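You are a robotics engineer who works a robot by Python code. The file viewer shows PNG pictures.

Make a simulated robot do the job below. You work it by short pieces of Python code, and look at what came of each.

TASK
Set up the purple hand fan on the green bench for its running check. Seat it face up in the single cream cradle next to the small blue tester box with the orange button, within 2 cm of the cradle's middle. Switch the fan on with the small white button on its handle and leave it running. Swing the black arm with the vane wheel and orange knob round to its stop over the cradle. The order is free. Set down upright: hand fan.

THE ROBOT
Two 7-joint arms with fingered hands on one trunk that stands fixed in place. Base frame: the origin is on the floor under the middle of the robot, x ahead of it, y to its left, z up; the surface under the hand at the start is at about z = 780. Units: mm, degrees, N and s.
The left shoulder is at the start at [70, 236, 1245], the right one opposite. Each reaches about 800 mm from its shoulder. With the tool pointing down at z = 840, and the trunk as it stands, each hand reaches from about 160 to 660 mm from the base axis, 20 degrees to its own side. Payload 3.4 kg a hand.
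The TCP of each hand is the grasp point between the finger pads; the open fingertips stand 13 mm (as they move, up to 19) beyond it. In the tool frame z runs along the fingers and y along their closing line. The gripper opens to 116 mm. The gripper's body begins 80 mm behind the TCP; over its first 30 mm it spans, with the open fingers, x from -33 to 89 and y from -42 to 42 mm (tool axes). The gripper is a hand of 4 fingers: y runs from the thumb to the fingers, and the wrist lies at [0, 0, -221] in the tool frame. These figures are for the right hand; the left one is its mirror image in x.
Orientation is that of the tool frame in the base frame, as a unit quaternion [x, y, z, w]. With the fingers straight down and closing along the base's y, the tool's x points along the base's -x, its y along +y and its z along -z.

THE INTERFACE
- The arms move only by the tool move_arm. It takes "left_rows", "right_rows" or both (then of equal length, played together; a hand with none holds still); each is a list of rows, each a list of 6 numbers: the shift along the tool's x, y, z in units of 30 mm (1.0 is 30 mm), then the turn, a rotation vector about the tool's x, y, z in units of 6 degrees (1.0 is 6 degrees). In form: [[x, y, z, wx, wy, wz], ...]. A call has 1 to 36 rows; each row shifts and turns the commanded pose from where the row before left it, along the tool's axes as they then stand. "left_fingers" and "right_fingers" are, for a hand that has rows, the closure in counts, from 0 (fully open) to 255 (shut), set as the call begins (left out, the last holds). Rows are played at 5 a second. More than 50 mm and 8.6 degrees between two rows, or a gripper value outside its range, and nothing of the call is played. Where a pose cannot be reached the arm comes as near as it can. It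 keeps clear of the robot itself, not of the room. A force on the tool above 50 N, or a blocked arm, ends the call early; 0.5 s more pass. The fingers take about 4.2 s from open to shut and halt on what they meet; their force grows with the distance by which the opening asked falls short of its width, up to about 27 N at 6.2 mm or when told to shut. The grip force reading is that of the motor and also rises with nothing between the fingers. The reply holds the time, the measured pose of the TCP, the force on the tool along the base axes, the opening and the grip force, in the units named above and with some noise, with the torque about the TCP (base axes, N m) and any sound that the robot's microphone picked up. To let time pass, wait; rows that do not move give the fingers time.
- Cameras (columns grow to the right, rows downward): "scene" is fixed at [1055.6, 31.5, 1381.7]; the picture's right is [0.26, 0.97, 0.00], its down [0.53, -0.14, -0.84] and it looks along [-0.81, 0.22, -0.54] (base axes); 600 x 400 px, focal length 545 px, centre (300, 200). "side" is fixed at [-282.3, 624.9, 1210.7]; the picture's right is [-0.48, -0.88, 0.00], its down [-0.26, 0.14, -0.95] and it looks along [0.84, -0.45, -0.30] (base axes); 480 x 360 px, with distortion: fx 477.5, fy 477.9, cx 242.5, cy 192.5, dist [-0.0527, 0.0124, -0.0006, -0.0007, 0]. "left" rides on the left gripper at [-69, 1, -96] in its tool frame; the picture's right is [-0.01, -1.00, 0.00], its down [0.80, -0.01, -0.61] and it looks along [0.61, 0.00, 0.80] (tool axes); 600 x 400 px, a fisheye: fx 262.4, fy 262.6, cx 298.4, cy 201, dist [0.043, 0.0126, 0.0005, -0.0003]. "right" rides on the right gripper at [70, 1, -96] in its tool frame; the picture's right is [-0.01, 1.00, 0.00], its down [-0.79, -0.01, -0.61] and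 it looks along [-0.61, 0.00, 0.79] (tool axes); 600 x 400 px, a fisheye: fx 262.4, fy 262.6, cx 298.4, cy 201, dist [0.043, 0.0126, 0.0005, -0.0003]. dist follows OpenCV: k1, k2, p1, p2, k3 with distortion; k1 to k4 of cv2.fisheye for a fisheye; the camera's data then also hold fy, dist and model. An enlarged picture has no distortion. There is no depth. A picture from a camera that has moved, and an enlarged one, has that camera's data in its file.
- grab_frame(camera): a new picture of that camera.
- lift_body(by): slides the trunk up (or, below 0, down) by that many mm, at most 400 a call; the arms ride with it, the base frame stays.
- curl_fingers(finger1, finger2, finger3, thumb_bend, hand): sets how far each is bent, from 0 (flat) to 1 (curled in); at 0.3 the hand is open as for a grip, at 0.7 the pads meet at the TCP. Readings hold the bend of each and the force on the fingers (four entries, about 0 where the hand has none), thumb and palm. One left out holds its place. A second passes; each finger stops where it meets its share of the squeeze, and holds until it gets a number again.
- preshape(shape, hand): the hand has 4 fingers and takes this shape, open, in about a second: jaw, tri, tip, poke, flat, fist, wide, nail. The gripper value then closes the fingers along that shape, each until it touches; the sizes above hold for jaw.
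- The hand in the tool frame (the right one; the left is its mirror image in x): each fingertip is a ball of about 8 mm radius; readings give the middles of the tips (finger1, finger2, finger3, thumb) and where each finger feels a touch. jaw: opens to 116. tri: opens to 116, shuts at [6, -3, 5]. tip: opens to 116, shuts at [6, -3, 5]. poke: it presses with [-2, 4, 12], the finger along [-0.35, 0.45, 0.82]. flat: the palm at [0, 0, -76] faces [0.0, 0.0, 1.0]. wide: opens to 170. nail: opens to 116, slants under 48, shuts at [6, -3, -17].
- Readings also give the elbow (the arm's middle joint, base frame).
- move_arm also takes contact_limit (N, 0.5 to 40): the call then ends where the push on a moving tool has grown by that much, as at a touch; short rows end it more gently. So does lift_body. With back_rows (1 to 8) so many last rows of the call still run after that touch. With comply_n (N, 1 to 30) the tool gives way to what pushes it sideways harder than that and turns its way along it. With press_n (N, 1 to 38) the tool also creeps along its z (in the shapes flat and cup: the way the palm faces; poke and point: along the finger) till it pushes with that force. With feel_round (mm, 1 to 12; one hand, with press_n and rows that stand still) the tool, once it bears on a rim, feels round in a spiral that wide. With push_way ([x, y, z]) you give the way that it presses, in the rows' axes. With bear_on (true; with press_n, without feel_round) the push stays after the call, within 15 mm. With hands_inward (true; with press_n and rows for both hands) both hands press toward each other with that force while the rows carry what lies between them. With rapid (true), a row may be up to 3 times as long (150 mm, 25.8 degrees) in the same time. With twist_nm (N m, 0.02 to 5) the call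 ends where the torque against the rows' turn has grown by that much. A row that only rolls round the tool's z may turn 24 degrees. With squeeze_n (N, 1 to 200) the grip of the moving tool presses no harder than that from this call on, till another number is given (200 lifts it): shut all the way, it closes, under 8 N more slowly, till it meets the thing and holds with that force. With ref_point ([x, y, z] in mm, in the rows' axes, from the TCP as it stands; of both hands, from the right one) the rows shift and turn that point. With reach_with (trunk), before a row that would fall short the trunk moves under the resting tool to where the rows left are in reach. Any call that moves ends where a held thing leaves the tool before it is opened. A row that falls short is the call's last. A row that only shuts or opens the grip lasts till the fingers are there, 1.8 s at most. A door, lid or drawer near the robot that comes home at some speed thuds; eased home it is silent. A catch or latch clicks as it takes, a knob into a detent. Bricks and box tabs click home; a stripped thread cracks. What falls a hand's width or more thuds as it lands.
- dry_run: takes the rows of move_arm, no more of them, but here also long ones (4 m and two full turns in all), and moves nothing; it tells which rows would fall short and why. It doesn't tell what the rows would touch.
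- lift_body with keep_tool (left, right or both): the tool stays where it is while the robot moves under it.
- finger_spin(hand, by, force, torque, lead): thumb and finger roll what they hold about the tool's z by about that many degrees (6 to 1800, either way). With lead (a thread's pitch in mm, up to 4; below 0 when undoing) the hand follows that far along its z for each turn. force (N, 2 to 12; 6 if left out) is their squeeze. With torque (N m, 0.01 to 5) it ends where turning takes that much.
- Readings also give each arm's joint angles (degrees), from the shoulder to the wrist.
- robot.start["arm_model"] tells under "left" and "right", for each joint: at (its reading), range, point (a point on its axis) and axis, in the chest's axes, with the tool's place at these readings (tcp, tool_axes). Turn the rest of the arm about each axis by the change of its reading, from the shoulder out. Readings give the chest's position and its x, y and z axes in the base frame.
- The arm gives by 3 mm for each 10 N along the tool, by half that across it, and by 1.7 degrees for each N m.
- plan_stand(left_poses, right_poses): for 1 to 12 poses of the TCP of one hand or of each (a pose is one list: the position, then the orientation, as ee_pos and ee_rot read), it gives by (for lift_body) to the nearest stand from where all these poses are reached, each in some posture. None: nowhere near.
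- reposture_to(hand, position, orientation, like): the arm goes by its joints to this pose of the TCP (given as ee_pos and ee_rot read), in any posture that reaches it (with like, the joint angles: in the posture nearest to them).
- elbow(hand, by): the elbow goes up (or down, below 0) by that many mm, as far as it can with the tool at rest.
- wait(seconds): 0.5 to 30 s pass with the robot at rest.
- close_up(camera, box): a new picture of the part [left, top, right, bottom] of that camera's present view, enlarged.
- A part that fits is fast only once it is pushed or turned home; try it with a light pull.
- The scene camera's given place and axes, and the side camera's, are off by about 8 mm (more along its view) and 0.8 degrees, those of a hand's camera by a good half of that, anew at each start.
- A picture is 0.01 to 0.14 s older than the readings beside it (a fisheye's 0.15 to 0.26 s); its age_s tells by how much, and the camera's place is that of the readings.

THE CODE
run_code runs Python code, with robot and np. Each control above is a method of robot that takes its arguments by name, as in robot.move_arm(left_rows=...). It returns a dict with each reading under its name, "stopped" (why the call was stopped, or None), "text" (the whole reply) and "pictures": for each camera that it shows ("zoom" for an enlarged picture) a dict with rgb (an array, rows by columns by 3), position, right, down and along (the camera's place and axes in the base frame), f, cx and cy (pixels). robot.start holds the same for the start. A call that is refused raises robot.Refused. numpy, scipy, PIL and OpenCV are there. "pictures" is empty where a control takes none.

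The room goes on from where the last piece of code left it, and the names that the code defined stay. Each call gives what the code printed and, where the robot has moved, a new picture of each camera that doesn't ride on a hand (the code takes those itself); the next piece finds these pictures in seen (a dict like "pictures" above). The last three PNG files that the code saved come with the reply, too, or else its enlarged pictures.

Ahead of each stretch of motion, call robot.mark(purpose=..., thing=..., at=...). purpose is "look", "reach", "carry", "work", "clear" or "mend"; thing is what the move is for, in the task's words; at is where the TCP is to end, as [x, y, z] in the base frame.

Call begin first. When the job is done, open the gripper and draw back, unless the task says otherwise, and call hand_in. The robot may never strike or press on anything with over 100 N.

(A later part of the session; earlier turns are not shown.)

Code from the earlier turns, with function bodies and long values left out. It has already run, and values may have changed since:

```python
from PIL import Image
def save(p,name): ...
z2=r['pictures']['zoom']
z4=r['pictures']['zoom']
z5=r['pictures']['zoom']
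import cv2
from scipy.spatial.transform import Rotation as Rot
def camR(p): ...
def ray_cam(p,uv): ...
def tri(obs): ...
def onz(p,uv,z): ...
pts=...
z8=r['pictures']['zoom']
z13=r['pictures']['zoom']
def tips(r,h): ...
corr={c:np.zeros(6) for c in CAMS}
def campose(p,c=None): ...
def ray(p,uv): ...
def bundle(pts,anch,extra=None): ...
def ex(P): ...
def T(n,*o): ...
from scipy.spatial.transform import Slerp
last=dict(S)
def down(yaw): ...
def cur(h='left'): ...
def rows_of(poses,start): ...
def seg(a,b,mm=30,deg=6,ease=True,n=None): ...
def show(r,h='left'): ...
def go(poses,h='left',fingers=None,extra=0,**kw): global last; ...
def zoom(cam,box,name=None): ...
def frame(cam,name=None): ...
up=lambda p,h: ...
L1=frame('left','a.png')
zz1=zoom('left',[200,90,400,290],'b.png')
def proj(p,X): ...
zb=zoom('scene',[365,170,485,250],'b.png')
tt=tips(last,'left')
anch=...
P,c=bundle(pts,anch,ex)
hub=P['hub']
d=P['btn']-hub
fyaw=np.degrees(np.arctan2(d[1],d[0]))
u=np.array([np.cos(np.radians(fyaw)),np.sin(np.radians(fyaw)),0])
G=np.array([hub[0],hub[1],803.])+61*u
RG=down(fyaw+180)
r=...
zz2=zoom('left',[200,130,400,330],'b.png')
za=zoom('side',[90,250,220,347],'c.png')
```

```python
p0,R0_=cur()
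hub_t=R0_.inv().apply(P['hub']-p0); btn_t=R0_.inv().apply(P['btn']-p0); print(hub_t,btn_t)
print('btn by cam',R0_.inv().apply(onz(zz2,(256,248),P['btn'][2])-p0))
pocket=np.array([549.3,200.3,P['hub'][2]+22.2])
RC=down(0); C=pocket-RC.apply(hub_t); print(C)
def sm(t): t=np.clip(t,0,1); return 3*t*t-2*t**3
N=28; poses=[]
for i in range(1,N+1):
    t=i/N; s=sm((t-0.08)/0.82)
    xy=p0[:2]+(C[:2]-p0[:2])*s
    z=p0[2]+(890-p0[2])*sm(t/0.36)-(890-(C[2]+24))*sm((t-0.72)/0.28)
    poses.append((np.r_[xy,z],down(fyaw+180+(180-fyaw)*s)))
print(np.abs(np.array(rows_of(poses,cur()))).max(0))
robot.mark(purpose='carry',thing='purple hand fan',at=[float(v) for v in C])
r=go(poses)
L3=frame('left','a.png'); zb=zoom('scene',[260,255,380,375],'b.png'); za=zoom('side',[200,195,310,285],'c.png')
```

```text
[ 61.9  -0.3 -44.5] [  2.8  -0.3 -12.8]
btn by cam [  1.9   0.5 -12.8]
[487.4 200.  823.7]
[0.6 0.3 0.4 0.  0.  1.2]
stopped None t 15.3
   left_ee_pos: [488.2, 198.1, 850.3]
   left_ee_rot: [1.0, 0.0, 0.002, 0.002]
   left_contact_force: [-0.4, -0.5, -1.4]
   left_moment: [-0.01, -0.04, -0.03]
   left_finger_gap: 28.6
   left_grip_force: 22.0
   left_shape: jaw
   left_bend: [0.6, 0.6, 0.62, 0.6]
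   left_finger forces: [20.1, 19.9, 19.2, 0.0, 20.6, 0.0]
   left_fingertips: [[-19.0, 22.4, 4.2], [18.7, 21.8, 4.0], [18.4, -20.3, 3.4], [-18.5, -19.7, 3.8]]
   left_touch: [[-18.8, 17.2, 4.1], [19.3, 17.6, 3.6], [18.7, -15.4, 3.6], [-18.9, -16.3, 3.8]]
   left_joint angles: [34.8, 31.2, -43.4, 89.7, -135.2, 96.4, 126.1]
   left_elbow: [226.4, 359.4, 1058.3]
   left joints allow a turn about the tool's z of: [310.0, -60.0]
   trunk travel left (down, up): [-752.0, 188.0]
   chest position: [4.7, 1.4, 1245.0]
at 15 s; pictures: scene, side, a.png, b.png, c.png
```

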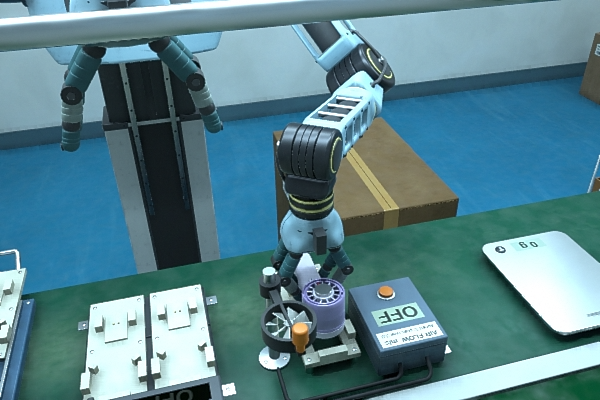

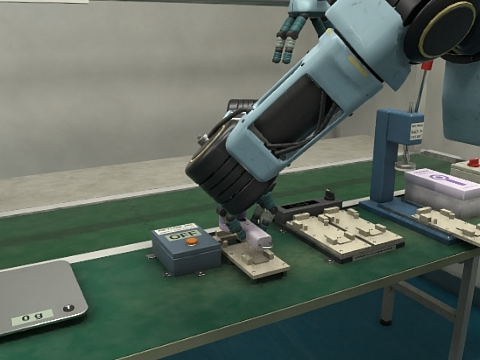

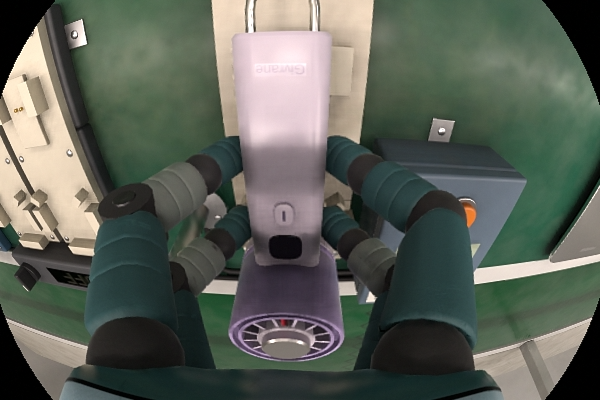

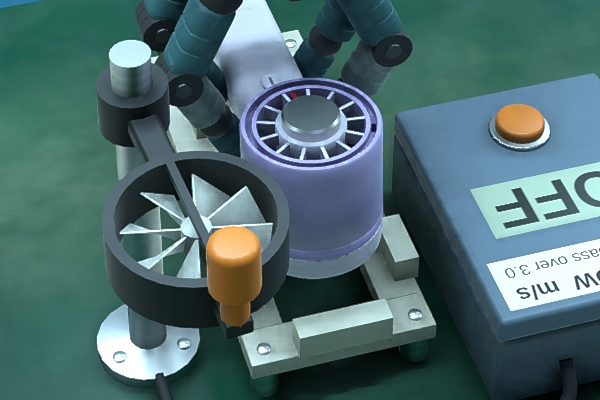

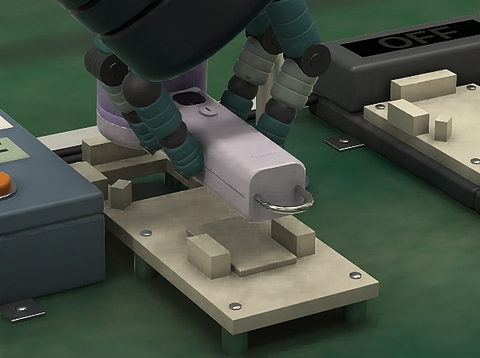

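```python
p1,R1=cur()
print('kin hub',p1+R1.apply(hub_t),'btn',p1+R1.apply(btn_t))
print('scene hub',onz(zb,(311,111),(p1+R1.apply(hub_t))[2]))
print('btn',tri([(zb,(268,82)),(za,(208,111)),(L3,(284,215))]))
zr=zoom('right',[370,0,460,110],'a.png'); zl=zoom('left',[200,0,400,140],'b.png')
print(proj(zr,p1+R1.apply(hub_t)),proj(zr,p1+R1.apply(btn_t)))
for X in [T('hb left near outer',(z5,(410,72)),(z4,(229,212)),(z13,(168,317))),T('hb left far outer',(z5,(388,151)),(z4,(200,190)),(z13,(201,230)))]: print(proj(zl,X))
T('end blk inner right',(z5,(203,474)),(z4,(162,63)),(z2,(293,297)))
T('side blk left inner near',(z5,(326,375)),(z2,(367,209)))
T('side blk left inner far',(z5,(310,435)),(z2,(384,248)))
```

```text
kin hub [550.  198.6 895. ] btn [491.  198.4 863.1]
scene hub [547.2 197.5 895. ]
btn (array([489.3, 196.7, 861.8]), [0.7, 0.7, 0.2])
[295.  422.4] [309.7 228. ]
hb left near outer [429.6 229.3 815.1] [0.2, 0.3, 0.3]
hb left far outer [453.6 229.3 815.1] [0.4, 0.3, 0.2]
[449.6 274.1]
[430.2 418.2]
end blk inner right [580.1 180.1 815.5] [0.1, 0.3, 0.3]
side blk left inner near [536.  230.9 814.7] [0.0, 0.0]
side blk left inner far [562.3 230.8 815. ] [0.5, 0.5]
at 15 s; pictures: a.png, b.png
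```

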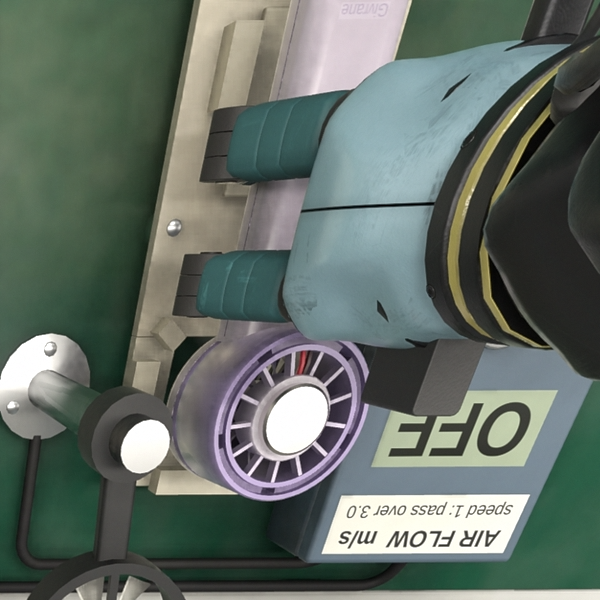

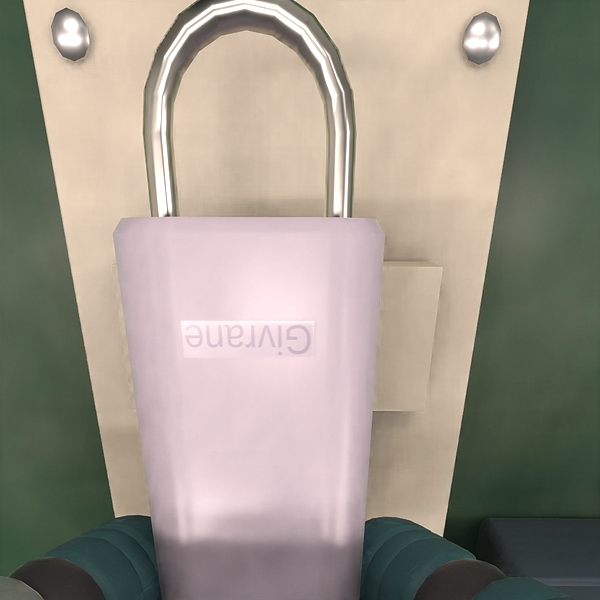

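```python
print('hub',tri([(zb,(311,111)),(zr,(298,420))]))
print('post',tri([(zb,(130,53)),(zr,(146,446))]),P['post'])
print('screw',onz(zr,(174,227),803.4),P['s_mr'], onz(zb,(416,314),803.4),P['s_fl'],onz(zb,(264,349),803.4),P['s_fr'])
print('side screws',onz(za,(236,306),803.4),P['s_nl'],onz(za,(356,275),803.4),P['s_nr'])
print('hand cam screws',onz(zl,(481,38),803.4),onz(zl,(71,35),803.4))
print('hand cam block',onz(zl,(442,267),815.1),onz(zl,(424,411),815.1))
print('btn 2 fixed',tri([(zb,(268,82)),(za,(208,111))]))
print('handle end',onz(zl,(112,237),856),onz(zl,(385,237),856),'logo',onz(zl,(248,339),861),'btn',onz(L3,(284,215),863))
```

```text
hub (array([548.9, 197.6, 897.1]), [0.8, 0.8])
post (array([549.8, 125.4, 944.8]), [0.6, 0.6]) [549.3 125.3 944.5]
screw [489.3 167.8 803.4] [489.4 167.5 803.5] [582.  233.3 803.4] [582.  232.9 803.6] [582.4 167.2 803.4] [581.9 167.2 803.6]
side screws [399.9 232.4 803.4] [399.8 232.9 803.6] [400.  166.7 803.4] [400.  167.3 803.5]
hand cam screws [399.  231.8 803.4] [399.1 166.8 803.4]
hand cam block [428.6 227.9 815.1] [452.3 227.9 815.1]
btn 2 fixed (array([489.7, 196.6, 861.9]), [0.7, 0.7])
handle end [423.  181.4 856. ] [422.8 212.7 856. ] logo [432.6 196.9 861. ] btn [488.  196.9 863. ]
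at 15 s; pictures: none, as the robot has not moved
```

```python
p1,R1=cur()
tx=p1[:2]+[0.8,2.6]
poses=[(np.r_[p1[:2]+[0.5,1.7],846],RC),(np.r_[tx,842],RC)]+[(np.r_[tx,z],RC) for z in (839,836,833,830,827.5,825.5,824,822.5,821,820)]
r=go(poses,contact_limit=5)
zb=zoom('scene',[260,255,380,375],'b.png'); za=zoom('side',[200,195,310,285],'c.png'); zl=zoom('left',[200,0,400,140],'a.png')
```

```text
stopped stopped in row 12 (left hand): the force on the tool changed by as much as was asked; the commanded pose now lies on the row's line, as far along as the tool got t 18.1
   left_ee_pos: [489.2, 200.8, 825.0]
   left_ee_rot: [1.0, 0.0, -0.005, -0.002]
   left_contact_force: [-0.3, 0.0, 1.2]
   left_moment: [-0.01, 0.19, 0.06]
   left_finger_gap: 28.6
   left_grip_force: 21.7
   left_shape: jaw
   left_bend: [0.61, 0.6, 0.61, 0.6]
   left_finger forces: [22.7, 19.8, 19.9, 0.1, 22.7, 0.0]
   left_fingertips: [[-19.0, 22.4, 4.2], [18.7, 21.8, 4.0], [18.4, -20.3, 3.4], [-18.9, -21.0, 3.1]]
   left_touch: [[-19.0, 16.5, 3.6], [19.5, 17.6, 4.4], [19.2, -15.5, 4.1], [-18.6, -15.8, 3.7]]
   left_joint angles: [34.3, 30.1, -44.7, 85.4, -136.2, 93.3, 124.6]
   left_elbow: [225.3, 354.7, 1055.4]
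   left joints allow a turn about the tool's z of: [310.0, -60.0]
   trunk travel left (down, up): [-753.0, 187.0]
   chest position: [4.6, 1.3, 1245.0]
   stopped in row 12 (left hand): the force on the tool changed by as much as was asked; the commanded pose now lies on the row's line, as far along as the tool got
at 18 s; pictures: scene, side, b.png, c.png, a.png
```

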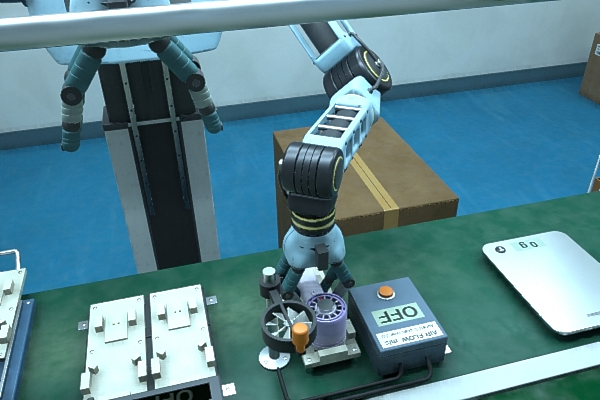

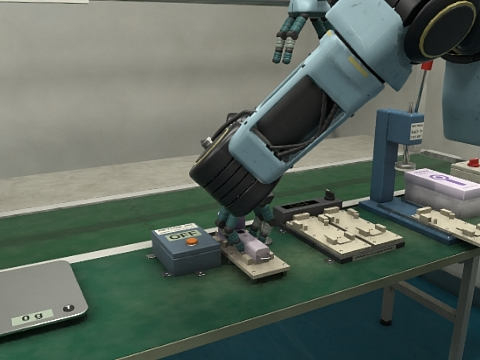

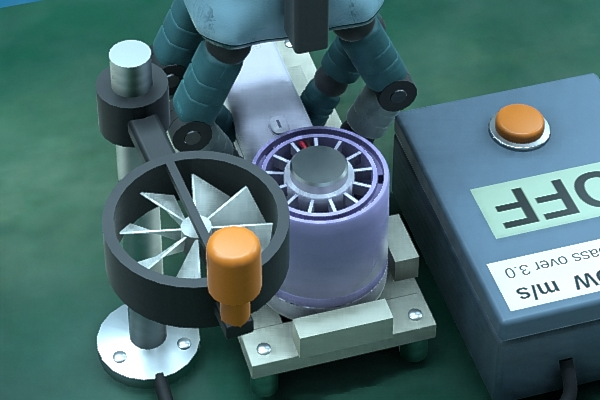

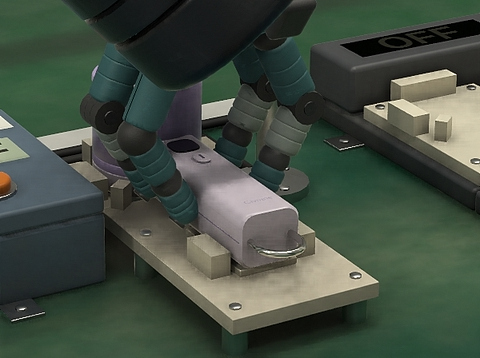

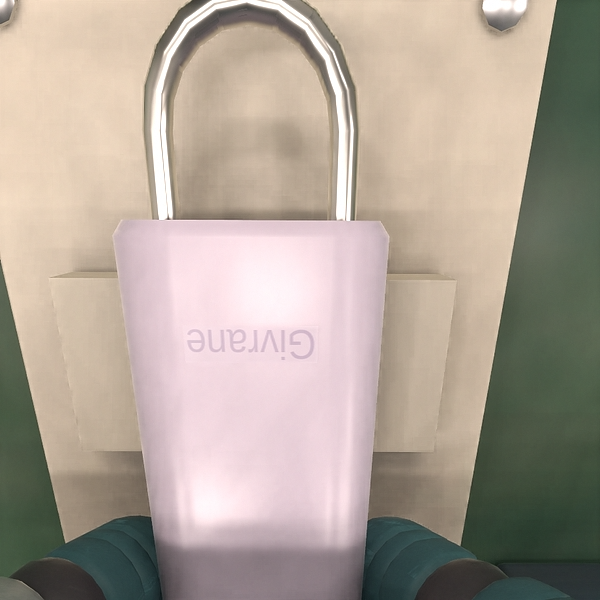

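```python
p1,R1=cur()
robot.mark(purpose='clear',thing='purple hand fan',at=[486,201,885])
r=go([],fingers=135,extra=5)
r=go(seg(cur(),(np.array([486,201,885.]),RC),mm=18))
robot.mark(purpose='reach',thing='small white button on the fan handle',at=[488,204,852])
r=robot.preshape(shape='poke',hand='left'); last=r; show(r)
print(tips(last,'left'))
L4=frame('left','a.png'); zb=zoom('scene',[250,220,380,350],'b.png'); za=zoom('side',[200,195,310,285],'c.png')
```

```text
stopped None t 20.1
   left_ee_pos: [489.2, 200.9, 824.8]
   left_ee_rot: [1.0, 0.0, -0.001, -0.003]
   left_contact_force: [-1.0, 0.7, 0.0]
   left_mean force: [-0.09, 0.11, 0.23]
   left_moment: [0.02, 0.01, 0.01]
   left_finger_gap: 54.4
   left_grip_force: 0.0
   left_shape: jaw
   left_bend: [0.51, 0.51, 0.51, 0.51]
   left_finger forces: [0.1, 0.1, 0.0, 0.1, 0.0, 0.0]
   left_fingertips: [[-18.2, 35.0, 3.6], [18.7, 34.2, 5.0], [19.1, -35.2, 5.1], [-18.9, -35.4, 4.0]]
   left_joint angles: [34.1, 30.3, -44.7, 85.8, -136.5, 93.0, 124.8]
   left_elbow: [223.9, 353.5, 1051.6]
   left joints allow a turn about the tool's z of: [310.0, -60.0]
   trunk travel left (down, up): [-753.0, 187.0]
   chest position: [4.4, 1.3, 1245.1]
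stopped None t 21.6
   left_ee_pos: [486.3, 202.7, 886.0]
   left_ee_rot: [1.0, 0.0, -0.002, 0.003]
   left_contact_force: [-0.3, -0.5, 0.7]
   left_moment: [-0.01, 0.04, -0.03]
   left_finger_gap: 54.4
   left_grip_force: 0.0
   left_shape: jaw
   left_bend: [0.51, 0.51, 0.51, 0.51]
   left_finger forces: [0.0, 0.0, 0.1, 0.0, 0.1, 0.0]
   left_fingertips: [[-18.2, 35.0, 3.6], [18.7, 34.2, 5.0], [19.1, -35.2, 5.1], [-18.9, -35.4, 4.0]]
   left_joint angles: [36.6, 32.8, -41.7, 94.0, -132.4, 101.4, 127.5]
   left_elbow: [229.0, 367.4, 1066.1]
   left joints allow a turn about the tool's z of: [310.0, -60.0]
   trunk travel left (down, up): [-753.0, 187.0]
   chest position: [4.4, 1.3, 1245.0]
stopped None t 23.2
   left_ee_pos: [486.2, 202.6, 886.1]
   left_ee_rot: [1.0, 0.0, -0.002, 0.003]
   left_contact_force: [-0.2, 0.7, -0.5]
   left_moment: [0.04, 0.01, 0.0]
   left_finger_gap: 0.1
   left_grip_force: 0.0
   left_shape: poke
   left_bend: [0.72, 0.73, 0.73, 0.7]
   left_finger forces: [0.0, 0.0, 0.0, 0.0, 0.0, 0.1]
   left_fingertips: [[-19.5, 12.3, -17.0], [19.1, 11.1, -19.6], [19.5, -10.5, -19.0], [-3.1, -0.2, 4.8]]
   left_joint angles: [36.7, 32.8, -41.8, 93.9, -132.4, 101.5, 127.5]
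   left_elbow: [229.0, 367.4, 1066.1]
   trunk travel left (down, up): [-753.0, 187.0]
   chest position: [4.4, 1.3, 1245.1]
[[466.8 190.4 903.3]
 [505.4 191.6 905.7]
 [505.8 213.2 905. ]
 [483.1 202.8 881.3]]
at 23 s; pictures: scene, side, a.png, b.png, c.png
```

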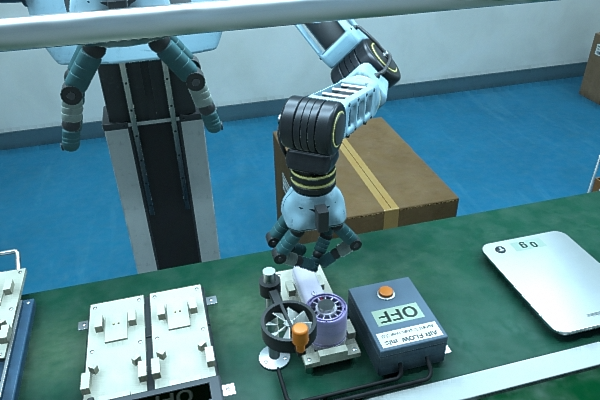

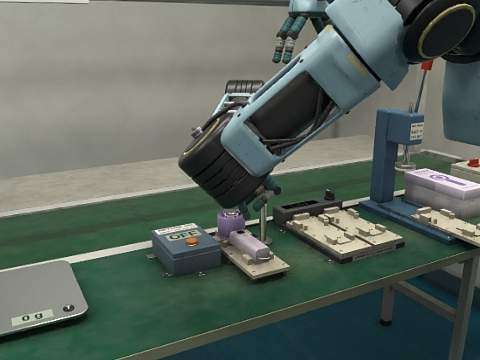

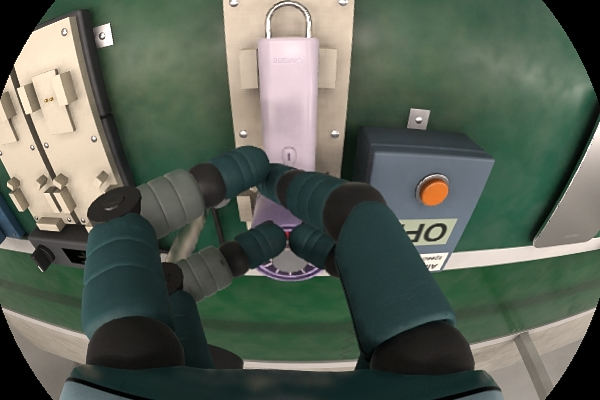

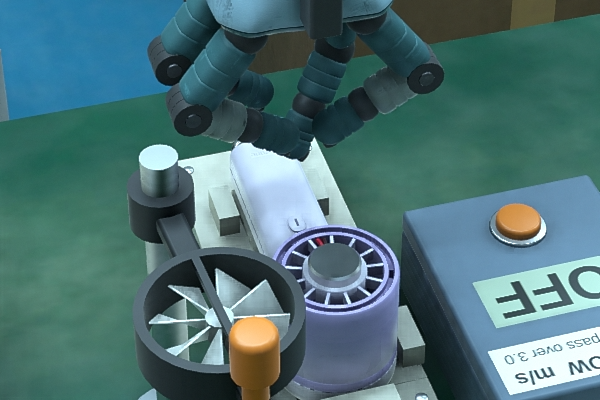

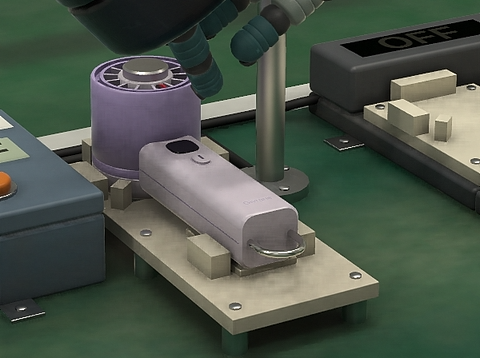

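```python
zl=zoom('left',[230,110,350,230],'a.png')
B=T('btn',(zb,(296,223)),(za,(202,158)),(L4,(289,156.5)))
H=T('hub',(zb,(334,261)),(za,(145,65)))
print('thumb proj',proj(za,tips(last,'left')[3]),proj(zb,tips(last,'left')[3]),proj(zl,tips(last,'left')[3]))
zc=zoom('side',[220,180,300,240],'b.png'); zd=zoom('scene',[275,220,375,287],'c.png')
print(proj(zc,tips(last,'left')[3]),proj(zd,tips(last,'left')[3]))
```

```text
btn [490.4 200.2 836.8] [0.5, 0.2, 0.6]
hub [550.9 200.7 867.4] [0.3, 0.3]
thumb proj [204.9  80.5] [295.7 141.2] [316.3 395.8]
[157.8 210.8] [231.9 273.9]
at 23 s; pictures: a.png, b.png, c.png
```

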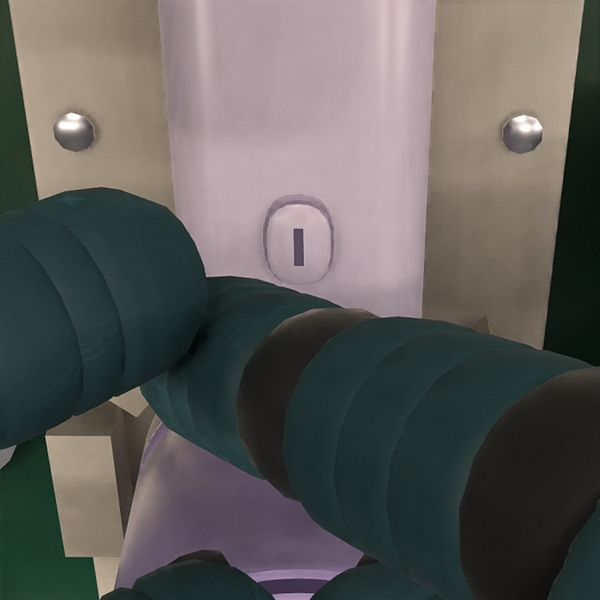

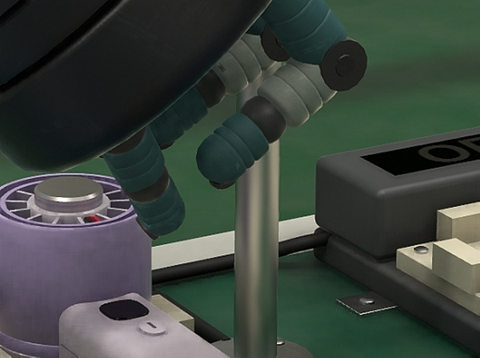

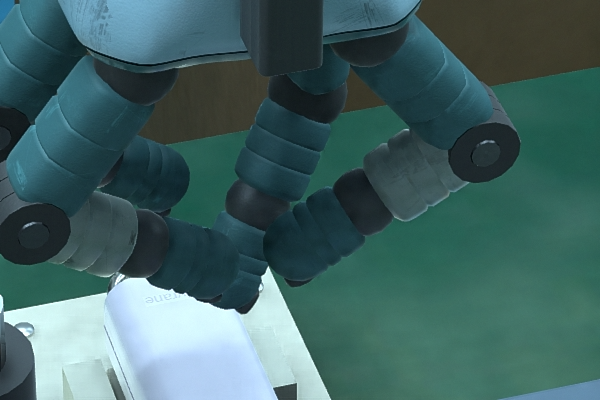

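```python
p1,R1=cur()
print(zl['f'])
X=T('thumb',(zc,(163,213)),(zd,(233,283)),(zl,(235,370))); print(R1.inv().apply(X-p1))
X2=T('thumb',(zc,(163,213)),(zd,(233,283))); print(R1.inv().apply(X2-p1))
Xn=T('nail',(zc,(152,236)),(zd,(247,308))); print(R1.inv().apply(Xn-p1))
print(onz(zl,(298,243),836.8),onz(zl,(74,131),803.4),onz(zl,(523,133),803.4))
th=R1.inv().apply(X-p1)
for tilt in (0,8,12):
    RP=Rot.from_euler('y',-tilt,degrees=True)*RC
    tcp=B+[0,0,7]-RP.apply(th)
    print(tilt,tcp,RP.apply([0,0,1]),tcp+RP.apply(np.array(last['left_fingertips'])))
```

```text
1245.9
thumb [483.5 199.2 879.2] [1.2, 3.5, 4.6]
[-2.7  3.3  6.9]
thumb [484.  201.6 879.7] [1.2, 1.2]
[-2.2  1.   6.4]
nail [485.1 204.9 871.9] [1.0, 1.0]
[-1.  -2.4 14.1]
[489.9 199.6 836.8] [489.  165.6 803.4] [488.9 232.  803.4]
0 [493.1 203.5 850.7] [ 0.  0. -1.] [[473.6 191.2 867.7]
 [512.2 192.4 870.3]
 [512.6 214.  869.7]
 [490.  203.7 845.9]]
8 [492.1 203.5 851. ] [ 0.1  0.  -1. ] [[470.5 191.2 865.1]
 [508.3 192.4 873.1]
 [508.8 214.  872.5]
 [489.7 203.7 845.8]]
12 [491.6 203.5 851.1] [ 0.2  0.  -1. ] [[469.  191.2 863.7]
 [506.2 192.4 874.3]
 [506.8 214.  873.8]
 [489.6 203.7 845.8]]
at 23 s; pictures: none, as the robot has not moved
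```

```python
def overlay(p,Xs,name,rad=8,gain=0.6):
    im=(255*(p['rgb']/255.)**gain).astype(np.uint8).copy(); im=cv2.resize(im,None,fx=1.5,fy=1.5,interpolation=cv2.INTER_CUBIC)
    o,R=campose(p)
    for X in Xs:
        d=(X-o)/np.linalg.norm(X-o); a=np.cross(d,[0,0.1,1]); a/=np.linalg.norm(a); b=np.cross(d,a)
        c=np.array([proj(p,X+rad*(np.cos(t)*a+np.sin(t)*b)) for t in np.linspace(0,6.283,40)])*1.5
        cv2.polylines(im,[c.astype(np.int32)],True,(255,0,0),1)
    Image.fromarray(im).save(name)
zl=zoom('left',[210,120,370,280]); zc=zoom('side',[220,180,300,240]); zd=zoom('scene',[275,220,375,287])
tt=tips(last,'left')
overlay(zl,tt,'a.png'); overlay(zc,tt,'b.png'); overlay(zd,tt,'c.png')
```

```text
at 23 s; pictures: a.png, b.png, c.png
```

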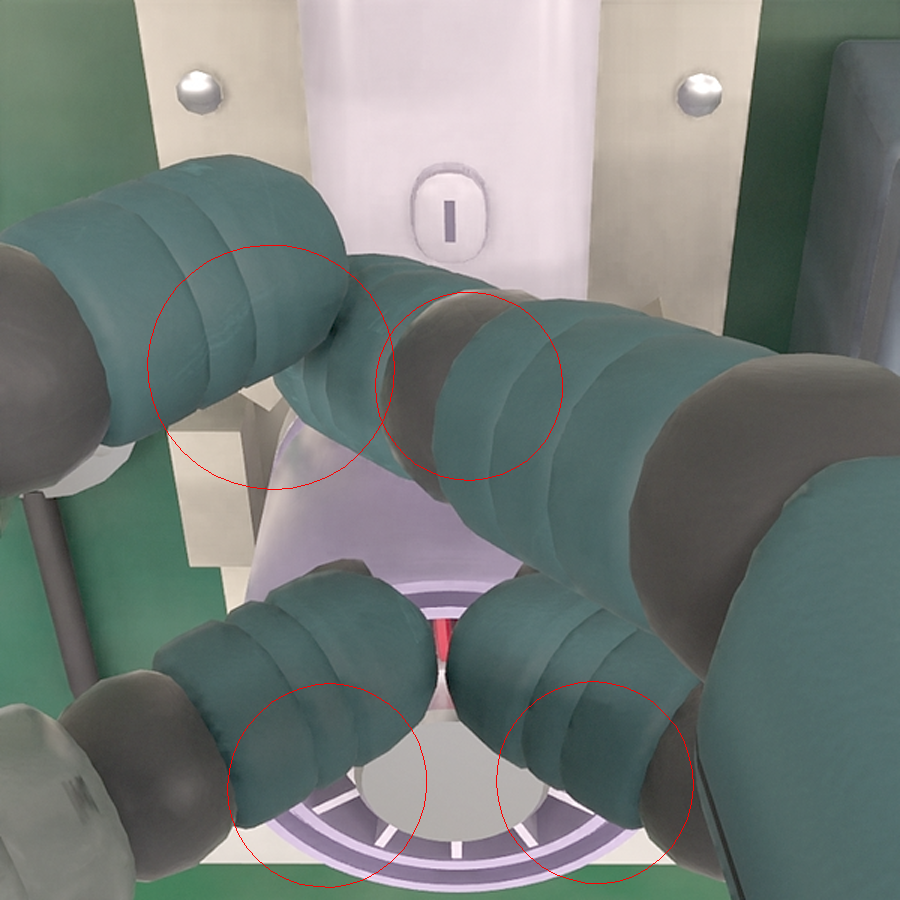

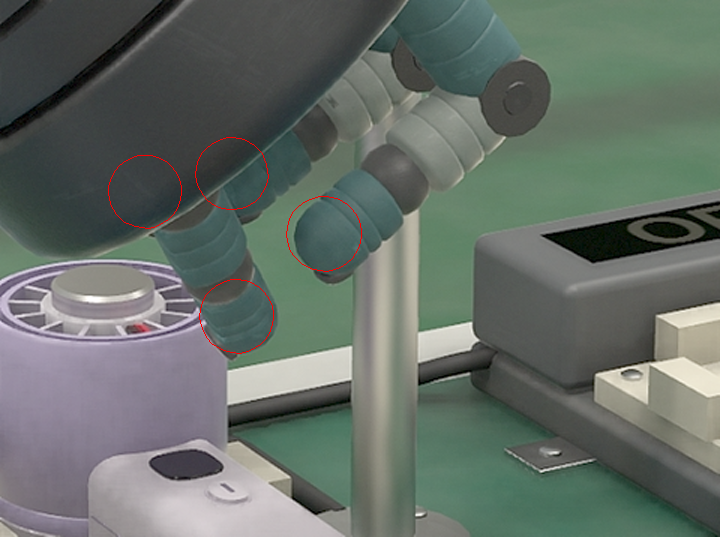

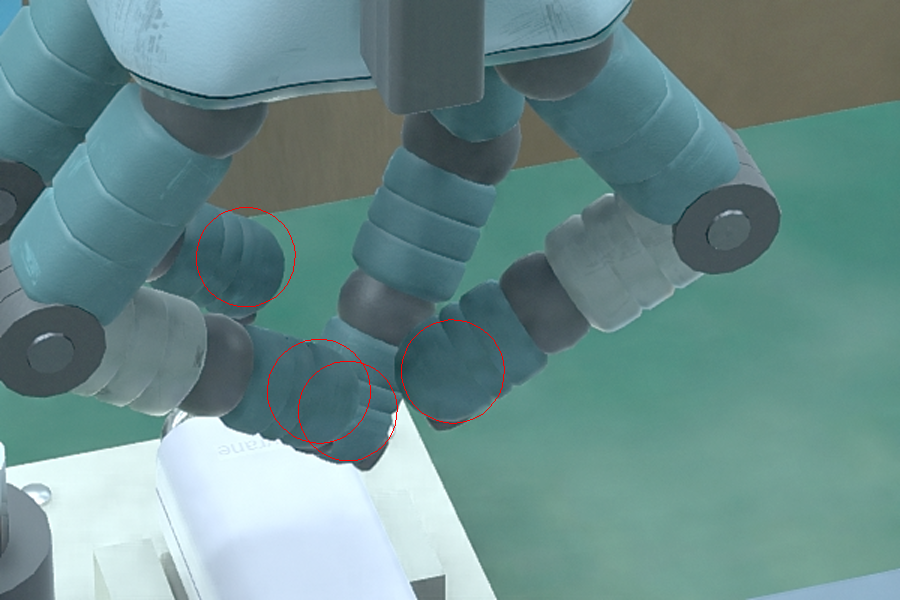

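```python
th=np.array([-2.0,0.3,5.5])
RP=Rot.from_euler('y',-8,degrees=True)*RC
B=np.array([490.3,200.3,836.6])
tcp=B+[0,0,17]-RP.apply(th)
r=go(seg(cur(),(tcp,RP),mm=10))
tt=tips(last,'left'); print(tt)
zl=zoom('left',[210,120,370,280]); zc=zoom('side',[210,200,290,260]); zd=zoom('scene',[265,255,365,322])
overlay(zl,tt,'a.png'); overlay(zc,tt,'b.png'); overlay(zd,tt,'c.png')
```

```text
stopped None t 24.5
   left_ee_pos: [491.4, 197.0, 858.7]
   left_ee_rot: [0.998, -0.001, 0.07, -0.001]
   left_contact_force: [-0.2, -0.7, -0.1]
   left_moment: [0.0, 0.02, -0.02]
   left_finger_gap: 0.1
   left_grip_force: 0.1
   left_shape: poke
   left_bend: [0.73, 0.73, 0.73, 0.21]
   left_finger forces: [0.0, 0.0, 0.0, 0.1, 0.1, 0.0]
   left_fingertips: [[-19.3, 13.3, -20.7], [18.9, 12.8, -21.4], [18.6, -11.8, -20.5], [-1.5, 0.1, 5.8]]
   left_joint angles: [31.8, 34.8, -43.4, 97.6, -139.2, 91.9, 129.5]
   left_elbow: [211.2, 376.8, 1053.4]
   left joints allow a turn about the tool's z of: [320.0, -60.0]
   trunk travel left (down, up): [-753.0, 187.0]
   chest position: [4.3, 1.4, 1245.1]
[[469.4 183.7 876.5]
 [507.1 184.1 882.5]
 [507.  208.7 881.6]
 [490.7 196.9 852.7]]
at 25 s; pictures: scene, side, a.png, b.png, c.png
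```

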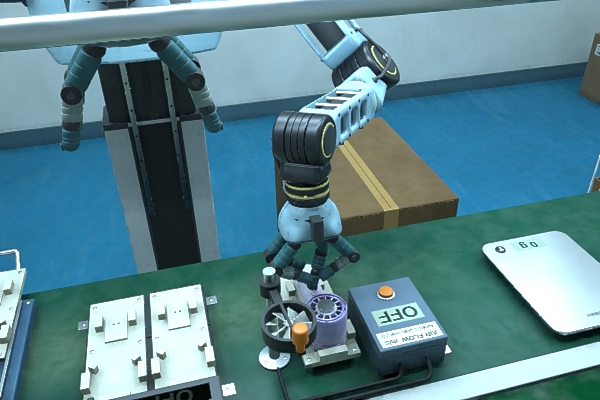

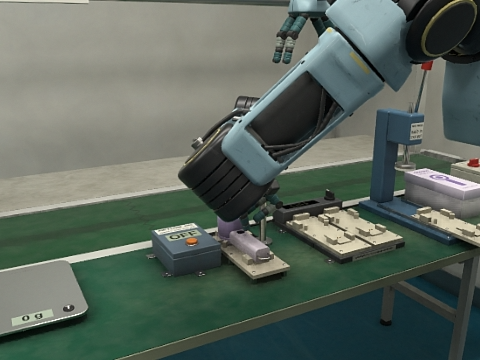

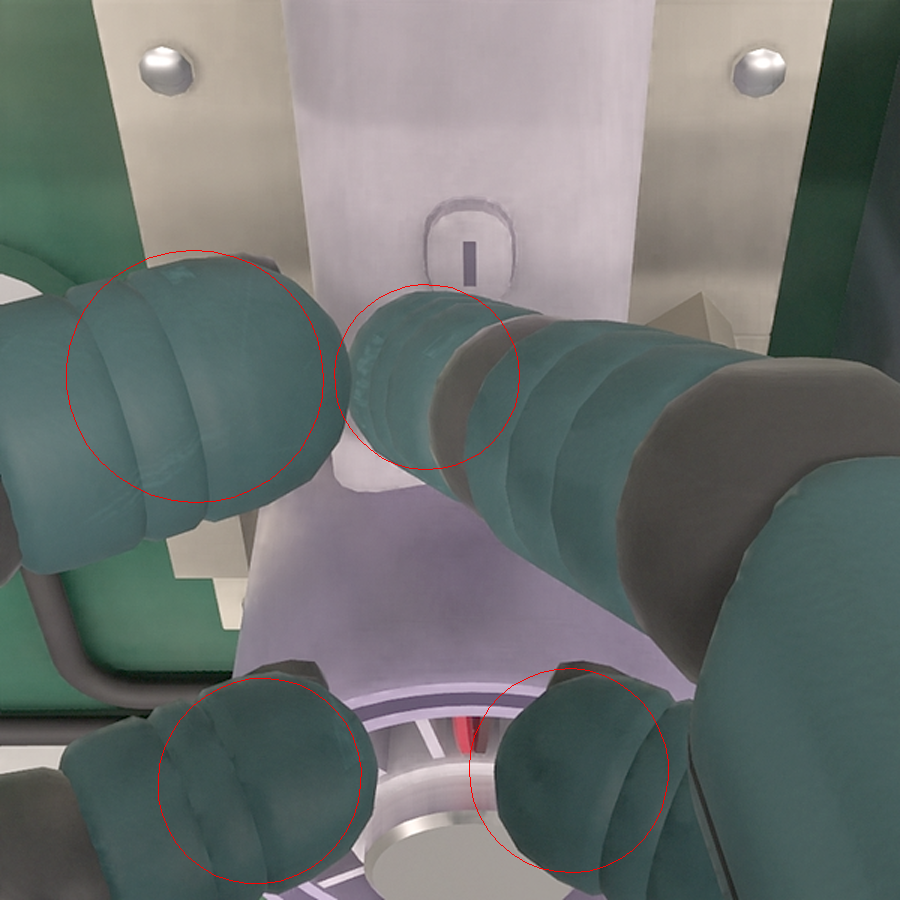

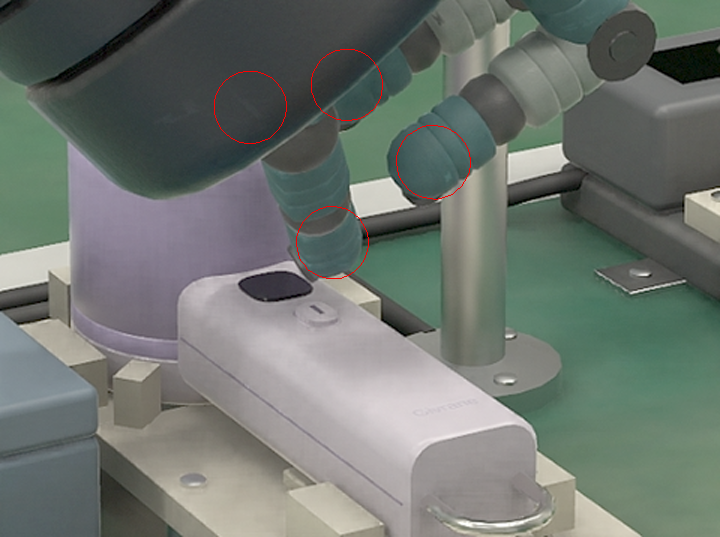

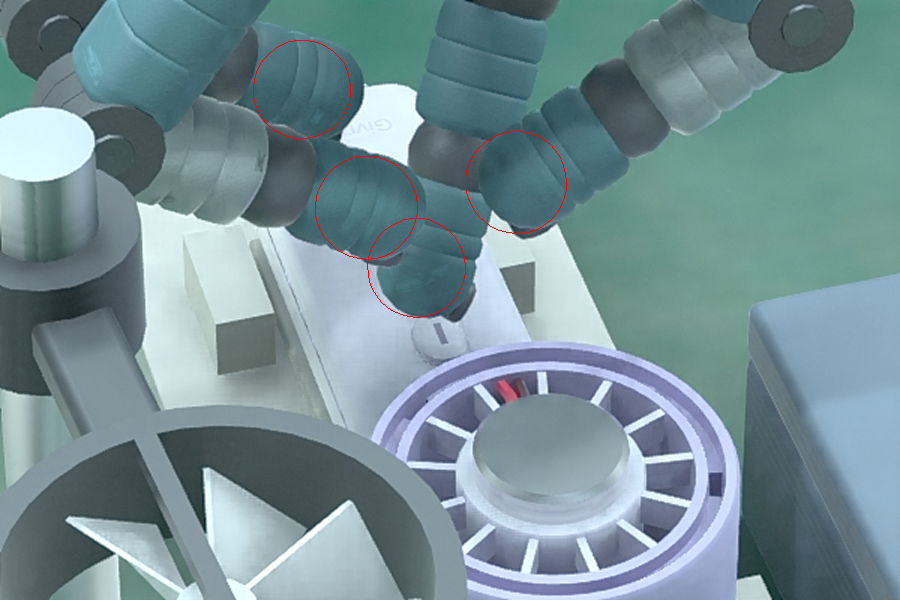

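```python
p1,R1=cur()
tx=p1[:2]+[-0.5,2.5]
robot.mark(purpose='work',thing='small white button on the fan handle',at=[float(tx[0]),float(tx[1]),848.])
poses=[(np.r_[tx,855],R1)]+[(np.r_[tx,z],R1) for z in np.arange(853,841,-1.2)]
zend=poses[-1][0][2]
poses+=[(np.r_[tx,zend+6],R1),(np.r_[tx,zend+16],R1),(np.r_[tx,zend+26],R1)]
r=go(poses,contact_limit=7,back_rows=3)
zl=zoom('left',[210,120,370,280],'a.png'); zc=zoom('side',[210,200,290,260],'b.png'); zd=zoom('scene',[280,265,380,332],'c.png')
```

```text
stopped None t 27.6
   left_ee_pos: [491.3, 201.1, 876.2]
   left_ee_rot: [0.997, 0.001, 0.072, -0.001]
   left_contact_force: [-0.1, 0.2, -0.4]
   left_moment: [0.01, 0.02, 0.0]
   left_finger_gap: 0.1
   left_grip_force: 0.1
   left_shape: poke
   left_bend: [0.73, 0.73, 0.73, 0.25]
   left_finger forces: [0.0, 0.0, 0.0, 0.1, 0.0, 0.1]
   left_fingertips: [[-19.3, 13.3, -20.7], [18.9, 12.8, -21.4], [18.6, -11.8, -20.5], [-1.5, 0.1, 5.8]]
   left_joint angles: [32.6, 35.9, -42.4, 99.9, -137.8, 94.2, 129.8]
   left_elbow: [212.0, 381.6, 1061.0]
   left joints allow a turn about the tool's z of: [320.0, -60.0]
   a touch in row 7; it went on from row 12
   trunk travel left (down, up): [-753.0, 187.0]
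   chest position: [4.4, 1.3, 1245.0]
   heard: click
at 28 s; pictures: scene, side, a.png, b.png, c.png
```

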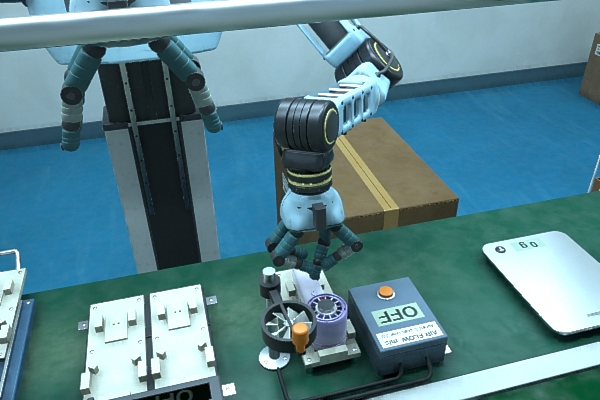

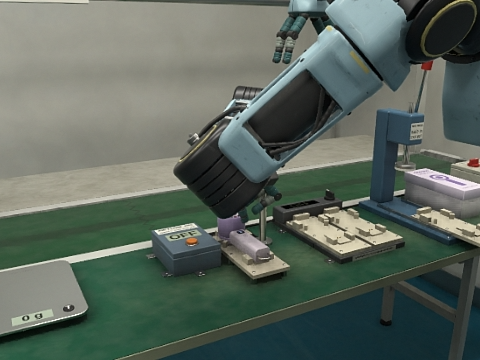

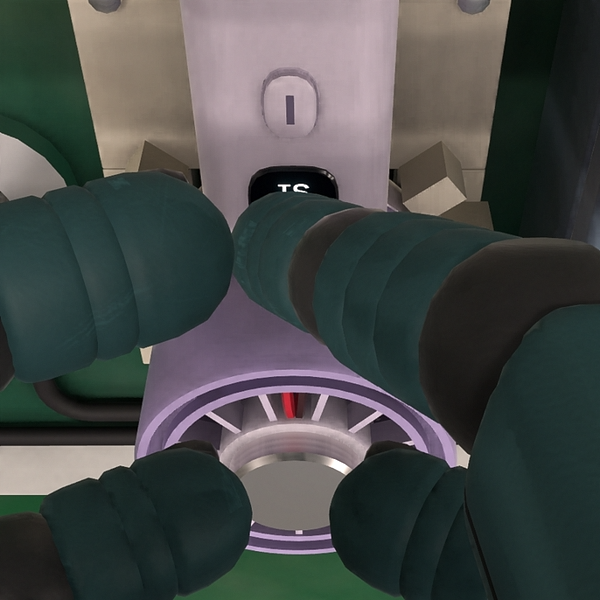

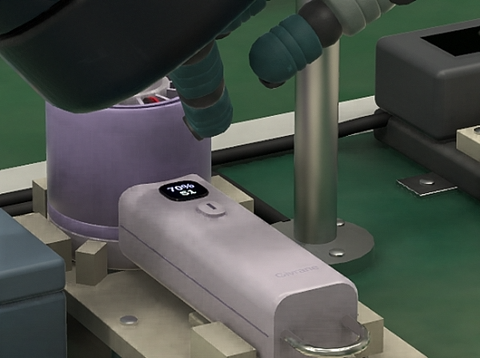

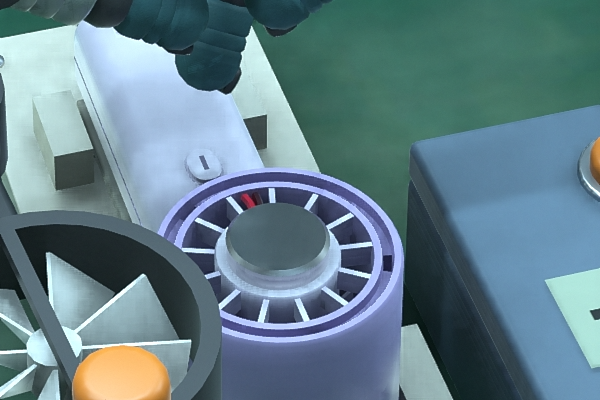

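```python
PV=P['post'].copy(); K=P['knob'].copy(); a0=np.degrees(np.arctan2(*(K-PV)[[1,0]])); print(a0,np.linalg.norm((K-PV)[:2]))
def atxy(p,uv,xy):
    o,d=ray(p,uv); s=(np.array(xy)-o[:2])@d[:2]/(d[:2]@d[:2]); return o+s*d
print('ring top',atxy(z8,(179,162),(624,131)),'knob bottom',atxy(z8,(127,128),K[:2]))
def grasp(yaw,tilt):
    R=down(yaw)*Rot.from_euler('y',tilt,degrees=True)
    return np.r_[K[:2],944.]-R.apply([-6,-3,5]),R
def swing(g,a):
    Z=Rot.from_euler('z',a,degrees=True); return PV+Z.apply(g[0]-PV),Z*g[1]
for yaw,tilt in ((-55,20),(-50,17)):
    g=grasp(yaw,tilt); hv=(g[0]+[0,0,45],g[1]); print(g[0],g[1].apply([0,0,1]),'wrist',g[0]+g[1].apply([0,0,-221]))
    p1,R1=cur()
    path=[(up(p1,100),R1),hv,g]+[swing(g,a) for a in np.linspace(10,92,10)]
    print(robot.dry_run(left_rows=rows_of(path,cur()))['text'])
```

```text
5.067387840074262 113.68367008770797
ring top [624.2 131.4 929.4] knob bottom [662.8 135.8 936. ]
[662.4 130.4 950.8] [ 0.2 -0.3 -0.9] wrist [ 619.   192.3 1158.4]
every row is in reach
left fingertips at the last pose, as now bent (base frame): [[529.0, 213.0, 965.0], [557.0, 235.0, 978.0], [542.0, 255.0, 978.0], [542.0, 240.0, 945.0]]
[663.  130.1 950.5] [ 0.2 -0.2 -1. ] wrist [ 621.5  179.6 1161.9]
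every row is in reach
left fingertips at the last pose, as now bent (base frame): [[532.0, 213.0, 966.0], [559.0, 238.0, 977.0], [542.0, 256.0, 977.0], [542.0, 240.0, 945.0]]
at 30 s; pictures: scene, side
```

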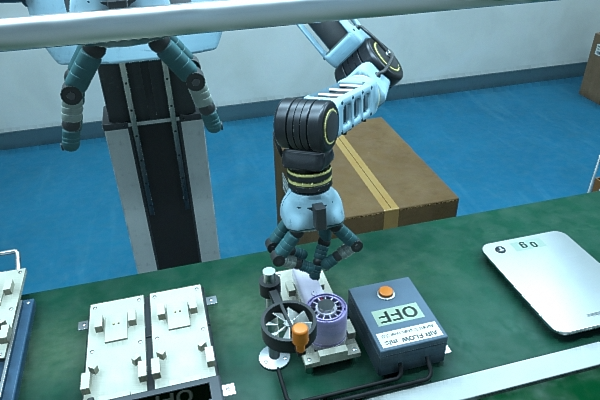

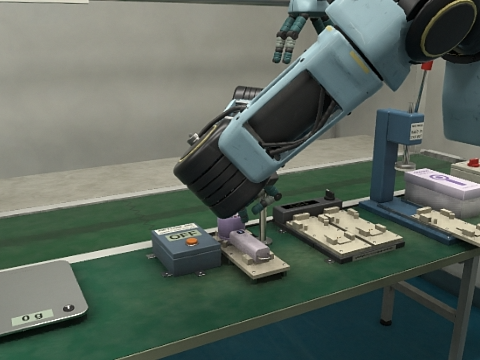

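```python
g=grasp(-55,20); hv=(g[0]+g[1].apply([0,0,-40]),g[1])
p1,R1=cur()
robot.mark(purpose='reach',thing='orange knob of the black vane arm',at=[float(v) for v in g[0]])
cp=[p1,p1+[-5,0,110],np.array([540,195,1010.]),hv[0]]
sl=Slerp([0,1],Rot.concatenate([R1,hv[1]]))
N=16; poses=[]
for i in range(1,N+1):
    t=i/N; t=0.45*t+0.55*sm(t)
    q=(1-t)**3*cp[0]+3*t*(1-t)**2*cp[1]+3*t*t*(1-t)*cp[2]+t**3*cp[3]
    poses.append((q,sl(float(np.clip((t-0.1)/0.9,0,1)))))
print(np.array([q for q,_ in poses]))
r=go(poses)
if not r['stopped']:
    r=robot.preshape(shape='tri',hand='left'); last=r; show(r); print(tips(last,'left'))
L5=frame('left','a.png'); zd=zoom('scene',[220,240,380,380],'b.png')
```

```text
[[491.  201.1 887.2]
 [491.2 201.  900.9]
 [492.5 200.7 916.2]
 [495.3 200.1 931.8]
 [500.  199.  946.9]
 [506.9 197.3 960.6]
 [516.3 194.8 972.3]
 [528.1 191.4 981.6]
 [542.1 186.9 988.5]
 [558.1 181.5 992.9]
 [575.5 175.1 995.2]
 [593.5 168.1 995.5]
 [611.4 160.8 994.5]
 [628.2 153.5 992.6]
 [642.9 146.9 990.4]
 [654.5 141.6 988.3]]
stopped None t 34.4
   left_ee_pos: [654.2, 142.6, 988.4]
   left_ee_rot: [0.874, -0.454, 0.153, 0.08]
   left_contact_force: [-0.3, 0.3, -0.2]
   left_moment: [0.05, -0.01, -0.02]
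   left_finger_gap: 0.1
   left_grip_force: 0.1
   left_shape: poke
   left_bend: [0.73, 0.73, 0.73, 0.25]
   left_finger forces: [0.0, 0.0, 0.0, 0.1, 0.0, 0.0]
   left_fingertips: [[-19.3, 13.3, -20.7], [18.9, 12.8, -21.4], [18.6, -11.8, -20.5], [-1.2, 1.1, 6.4]]
   left_joint angles: [65.3, 17.5, -45.3, 54.4, -120.8, 85.3, 58.4]
   left_elbow: [319.4, 298.4, 1153.3]
   left joints allow a turn about the tool's z of: [230.0, -120.0]
   trunk travel left (down, up): [-753.0, 187.0]
   chest position: [5.2, 1.0, 1245.0]
stopped None t 35.4
   left_ee_pos: [654.3, 142.8, 988.0]
   left_ee_rot: [0.874, -0.454, 0.154, 0.079]
   left_contact_force: [-0.2, 0.0, 0.3]
   left_moment: [0.01, 0.01, -0.01]
   left_finger_gap: 114.2
   left_grip_force: 0.1
   left_shape: tri
   left_bend: [0.32, 0.32, 0.32, 0.3]
   left_finger forces: [0.0, 0.0, 0.0, 0.0, 0.1, 0.1]
   left_fingertips: [[-18.9, 63.3, 5.7], [18.6, 63.2, 5.0], [19.3, -62.9, 4.7], [-16.6, -64.3, 5.5]]
   left_joint angles: [65.2, 17.6, -45.3, 54.6, -120.9, 85.2, 58.5]
   left_elbow: [319.4, 300.6, 1152.0]
   trunk travel left (down, up): [-753.0, 187.0]
   chest position: [5.1, 1.1, 1245.1]
[[593.4 119.3 976.1]
 [613.6  90.7 989.5]
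 [717.1 162.8 990.3]
 [699.  191.  977.3]]
at 36 s; pictures: scene, side, a.png, b.png
```

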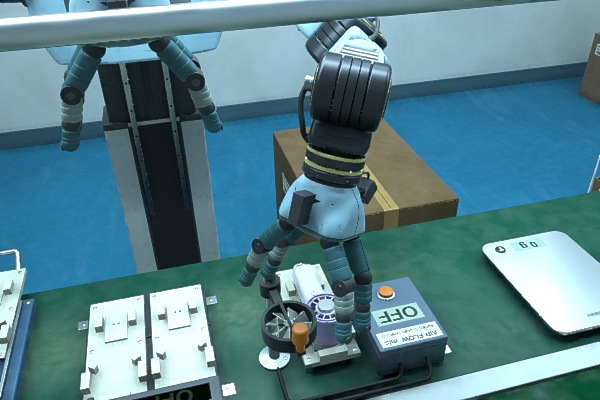

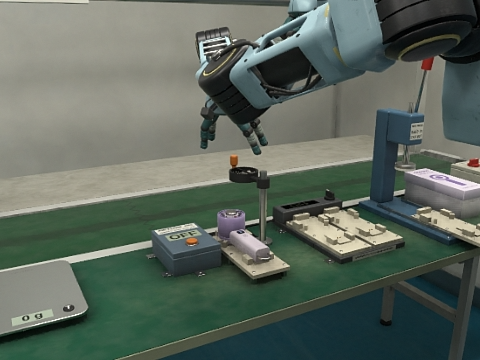

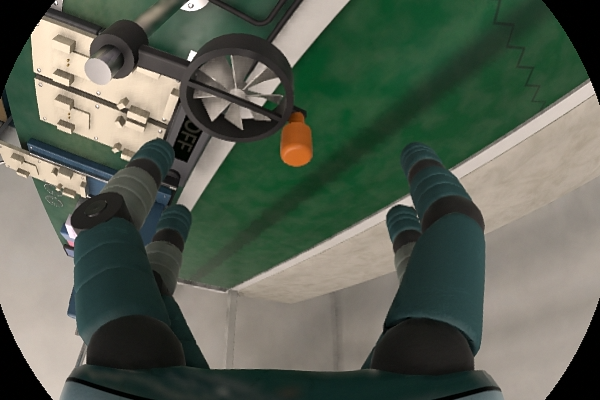

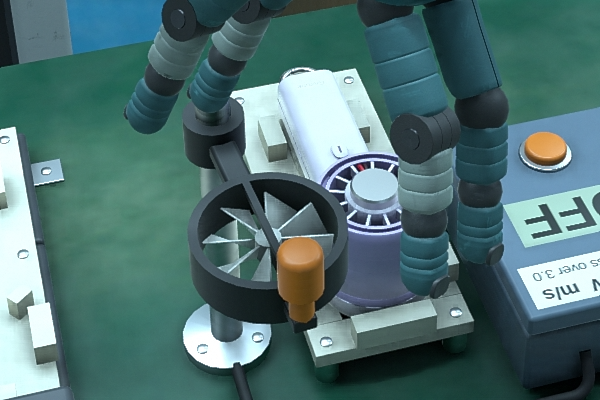

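```python
print(onz(L5,(296,154),K[2]),K, onz(L5,(98,71),PV[2]),PV)
r=go(seg(cur(),(g[0]+g[1].apply([0,0,-18]),g[1]),n=10),fingers=160)
print(tips(last,'left'))
L5=frame('left','a.png'); zd=zoom('scene',[220,240,380,380],'b.png'); zc=zoom('side',[185,110,295,192],'c.png')
```

```text
[661.5 137.2 954.9] [662.6 135.3 954.9] [549.1 126.  944.5] [549.3 125.3 944.5]
stopped None t 40.2
   left_ee_pos: [659.6, 135.4, 968.2]
   left_ee_rot: [0.874, -0.454, 0.154, 0.079]
   left_contact_force: [0.1, 0.5, 0.1]
   left_moment: [0.0, 0.01, 0.04]
   left_finger_gap: 42.7
   left_grip_force: 0.1
   left_shape: tri
   left_bend: [0.55, 0.55, 0.55, 0.55]
   left_finger forces: [0.0, 0.0, 0.0, 0.0, 0.0, 0.0]
   left_fingertips: [[-19.4, 29.4, 5.5], [19.4, 29.2, 4.6], [18.8, -28.8, 4.3], [-17.9, -28.9, 5.1]]
   left_joint angles: [65.0, 15.3, -46.2, 50.1, -121.5, 82.1, 56.9]
   left_elbow: [323.3, 291.3, 1148.4]
   left joints allow a turn about the tool's z of: [230.0, -120.0]
   trunk travel left (down, up): [-753.0, 187.0]
   chest position: [5.1, 1.0, 1245.0]
[[626.2 131.9 956.4]
 [647.1 102.4 970.4]
 [694.2 136.3 970.6]
 [674.6 164.4 957.4]]
at 41 s; pictures: scene, side, a.png, b.png, c.png
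```

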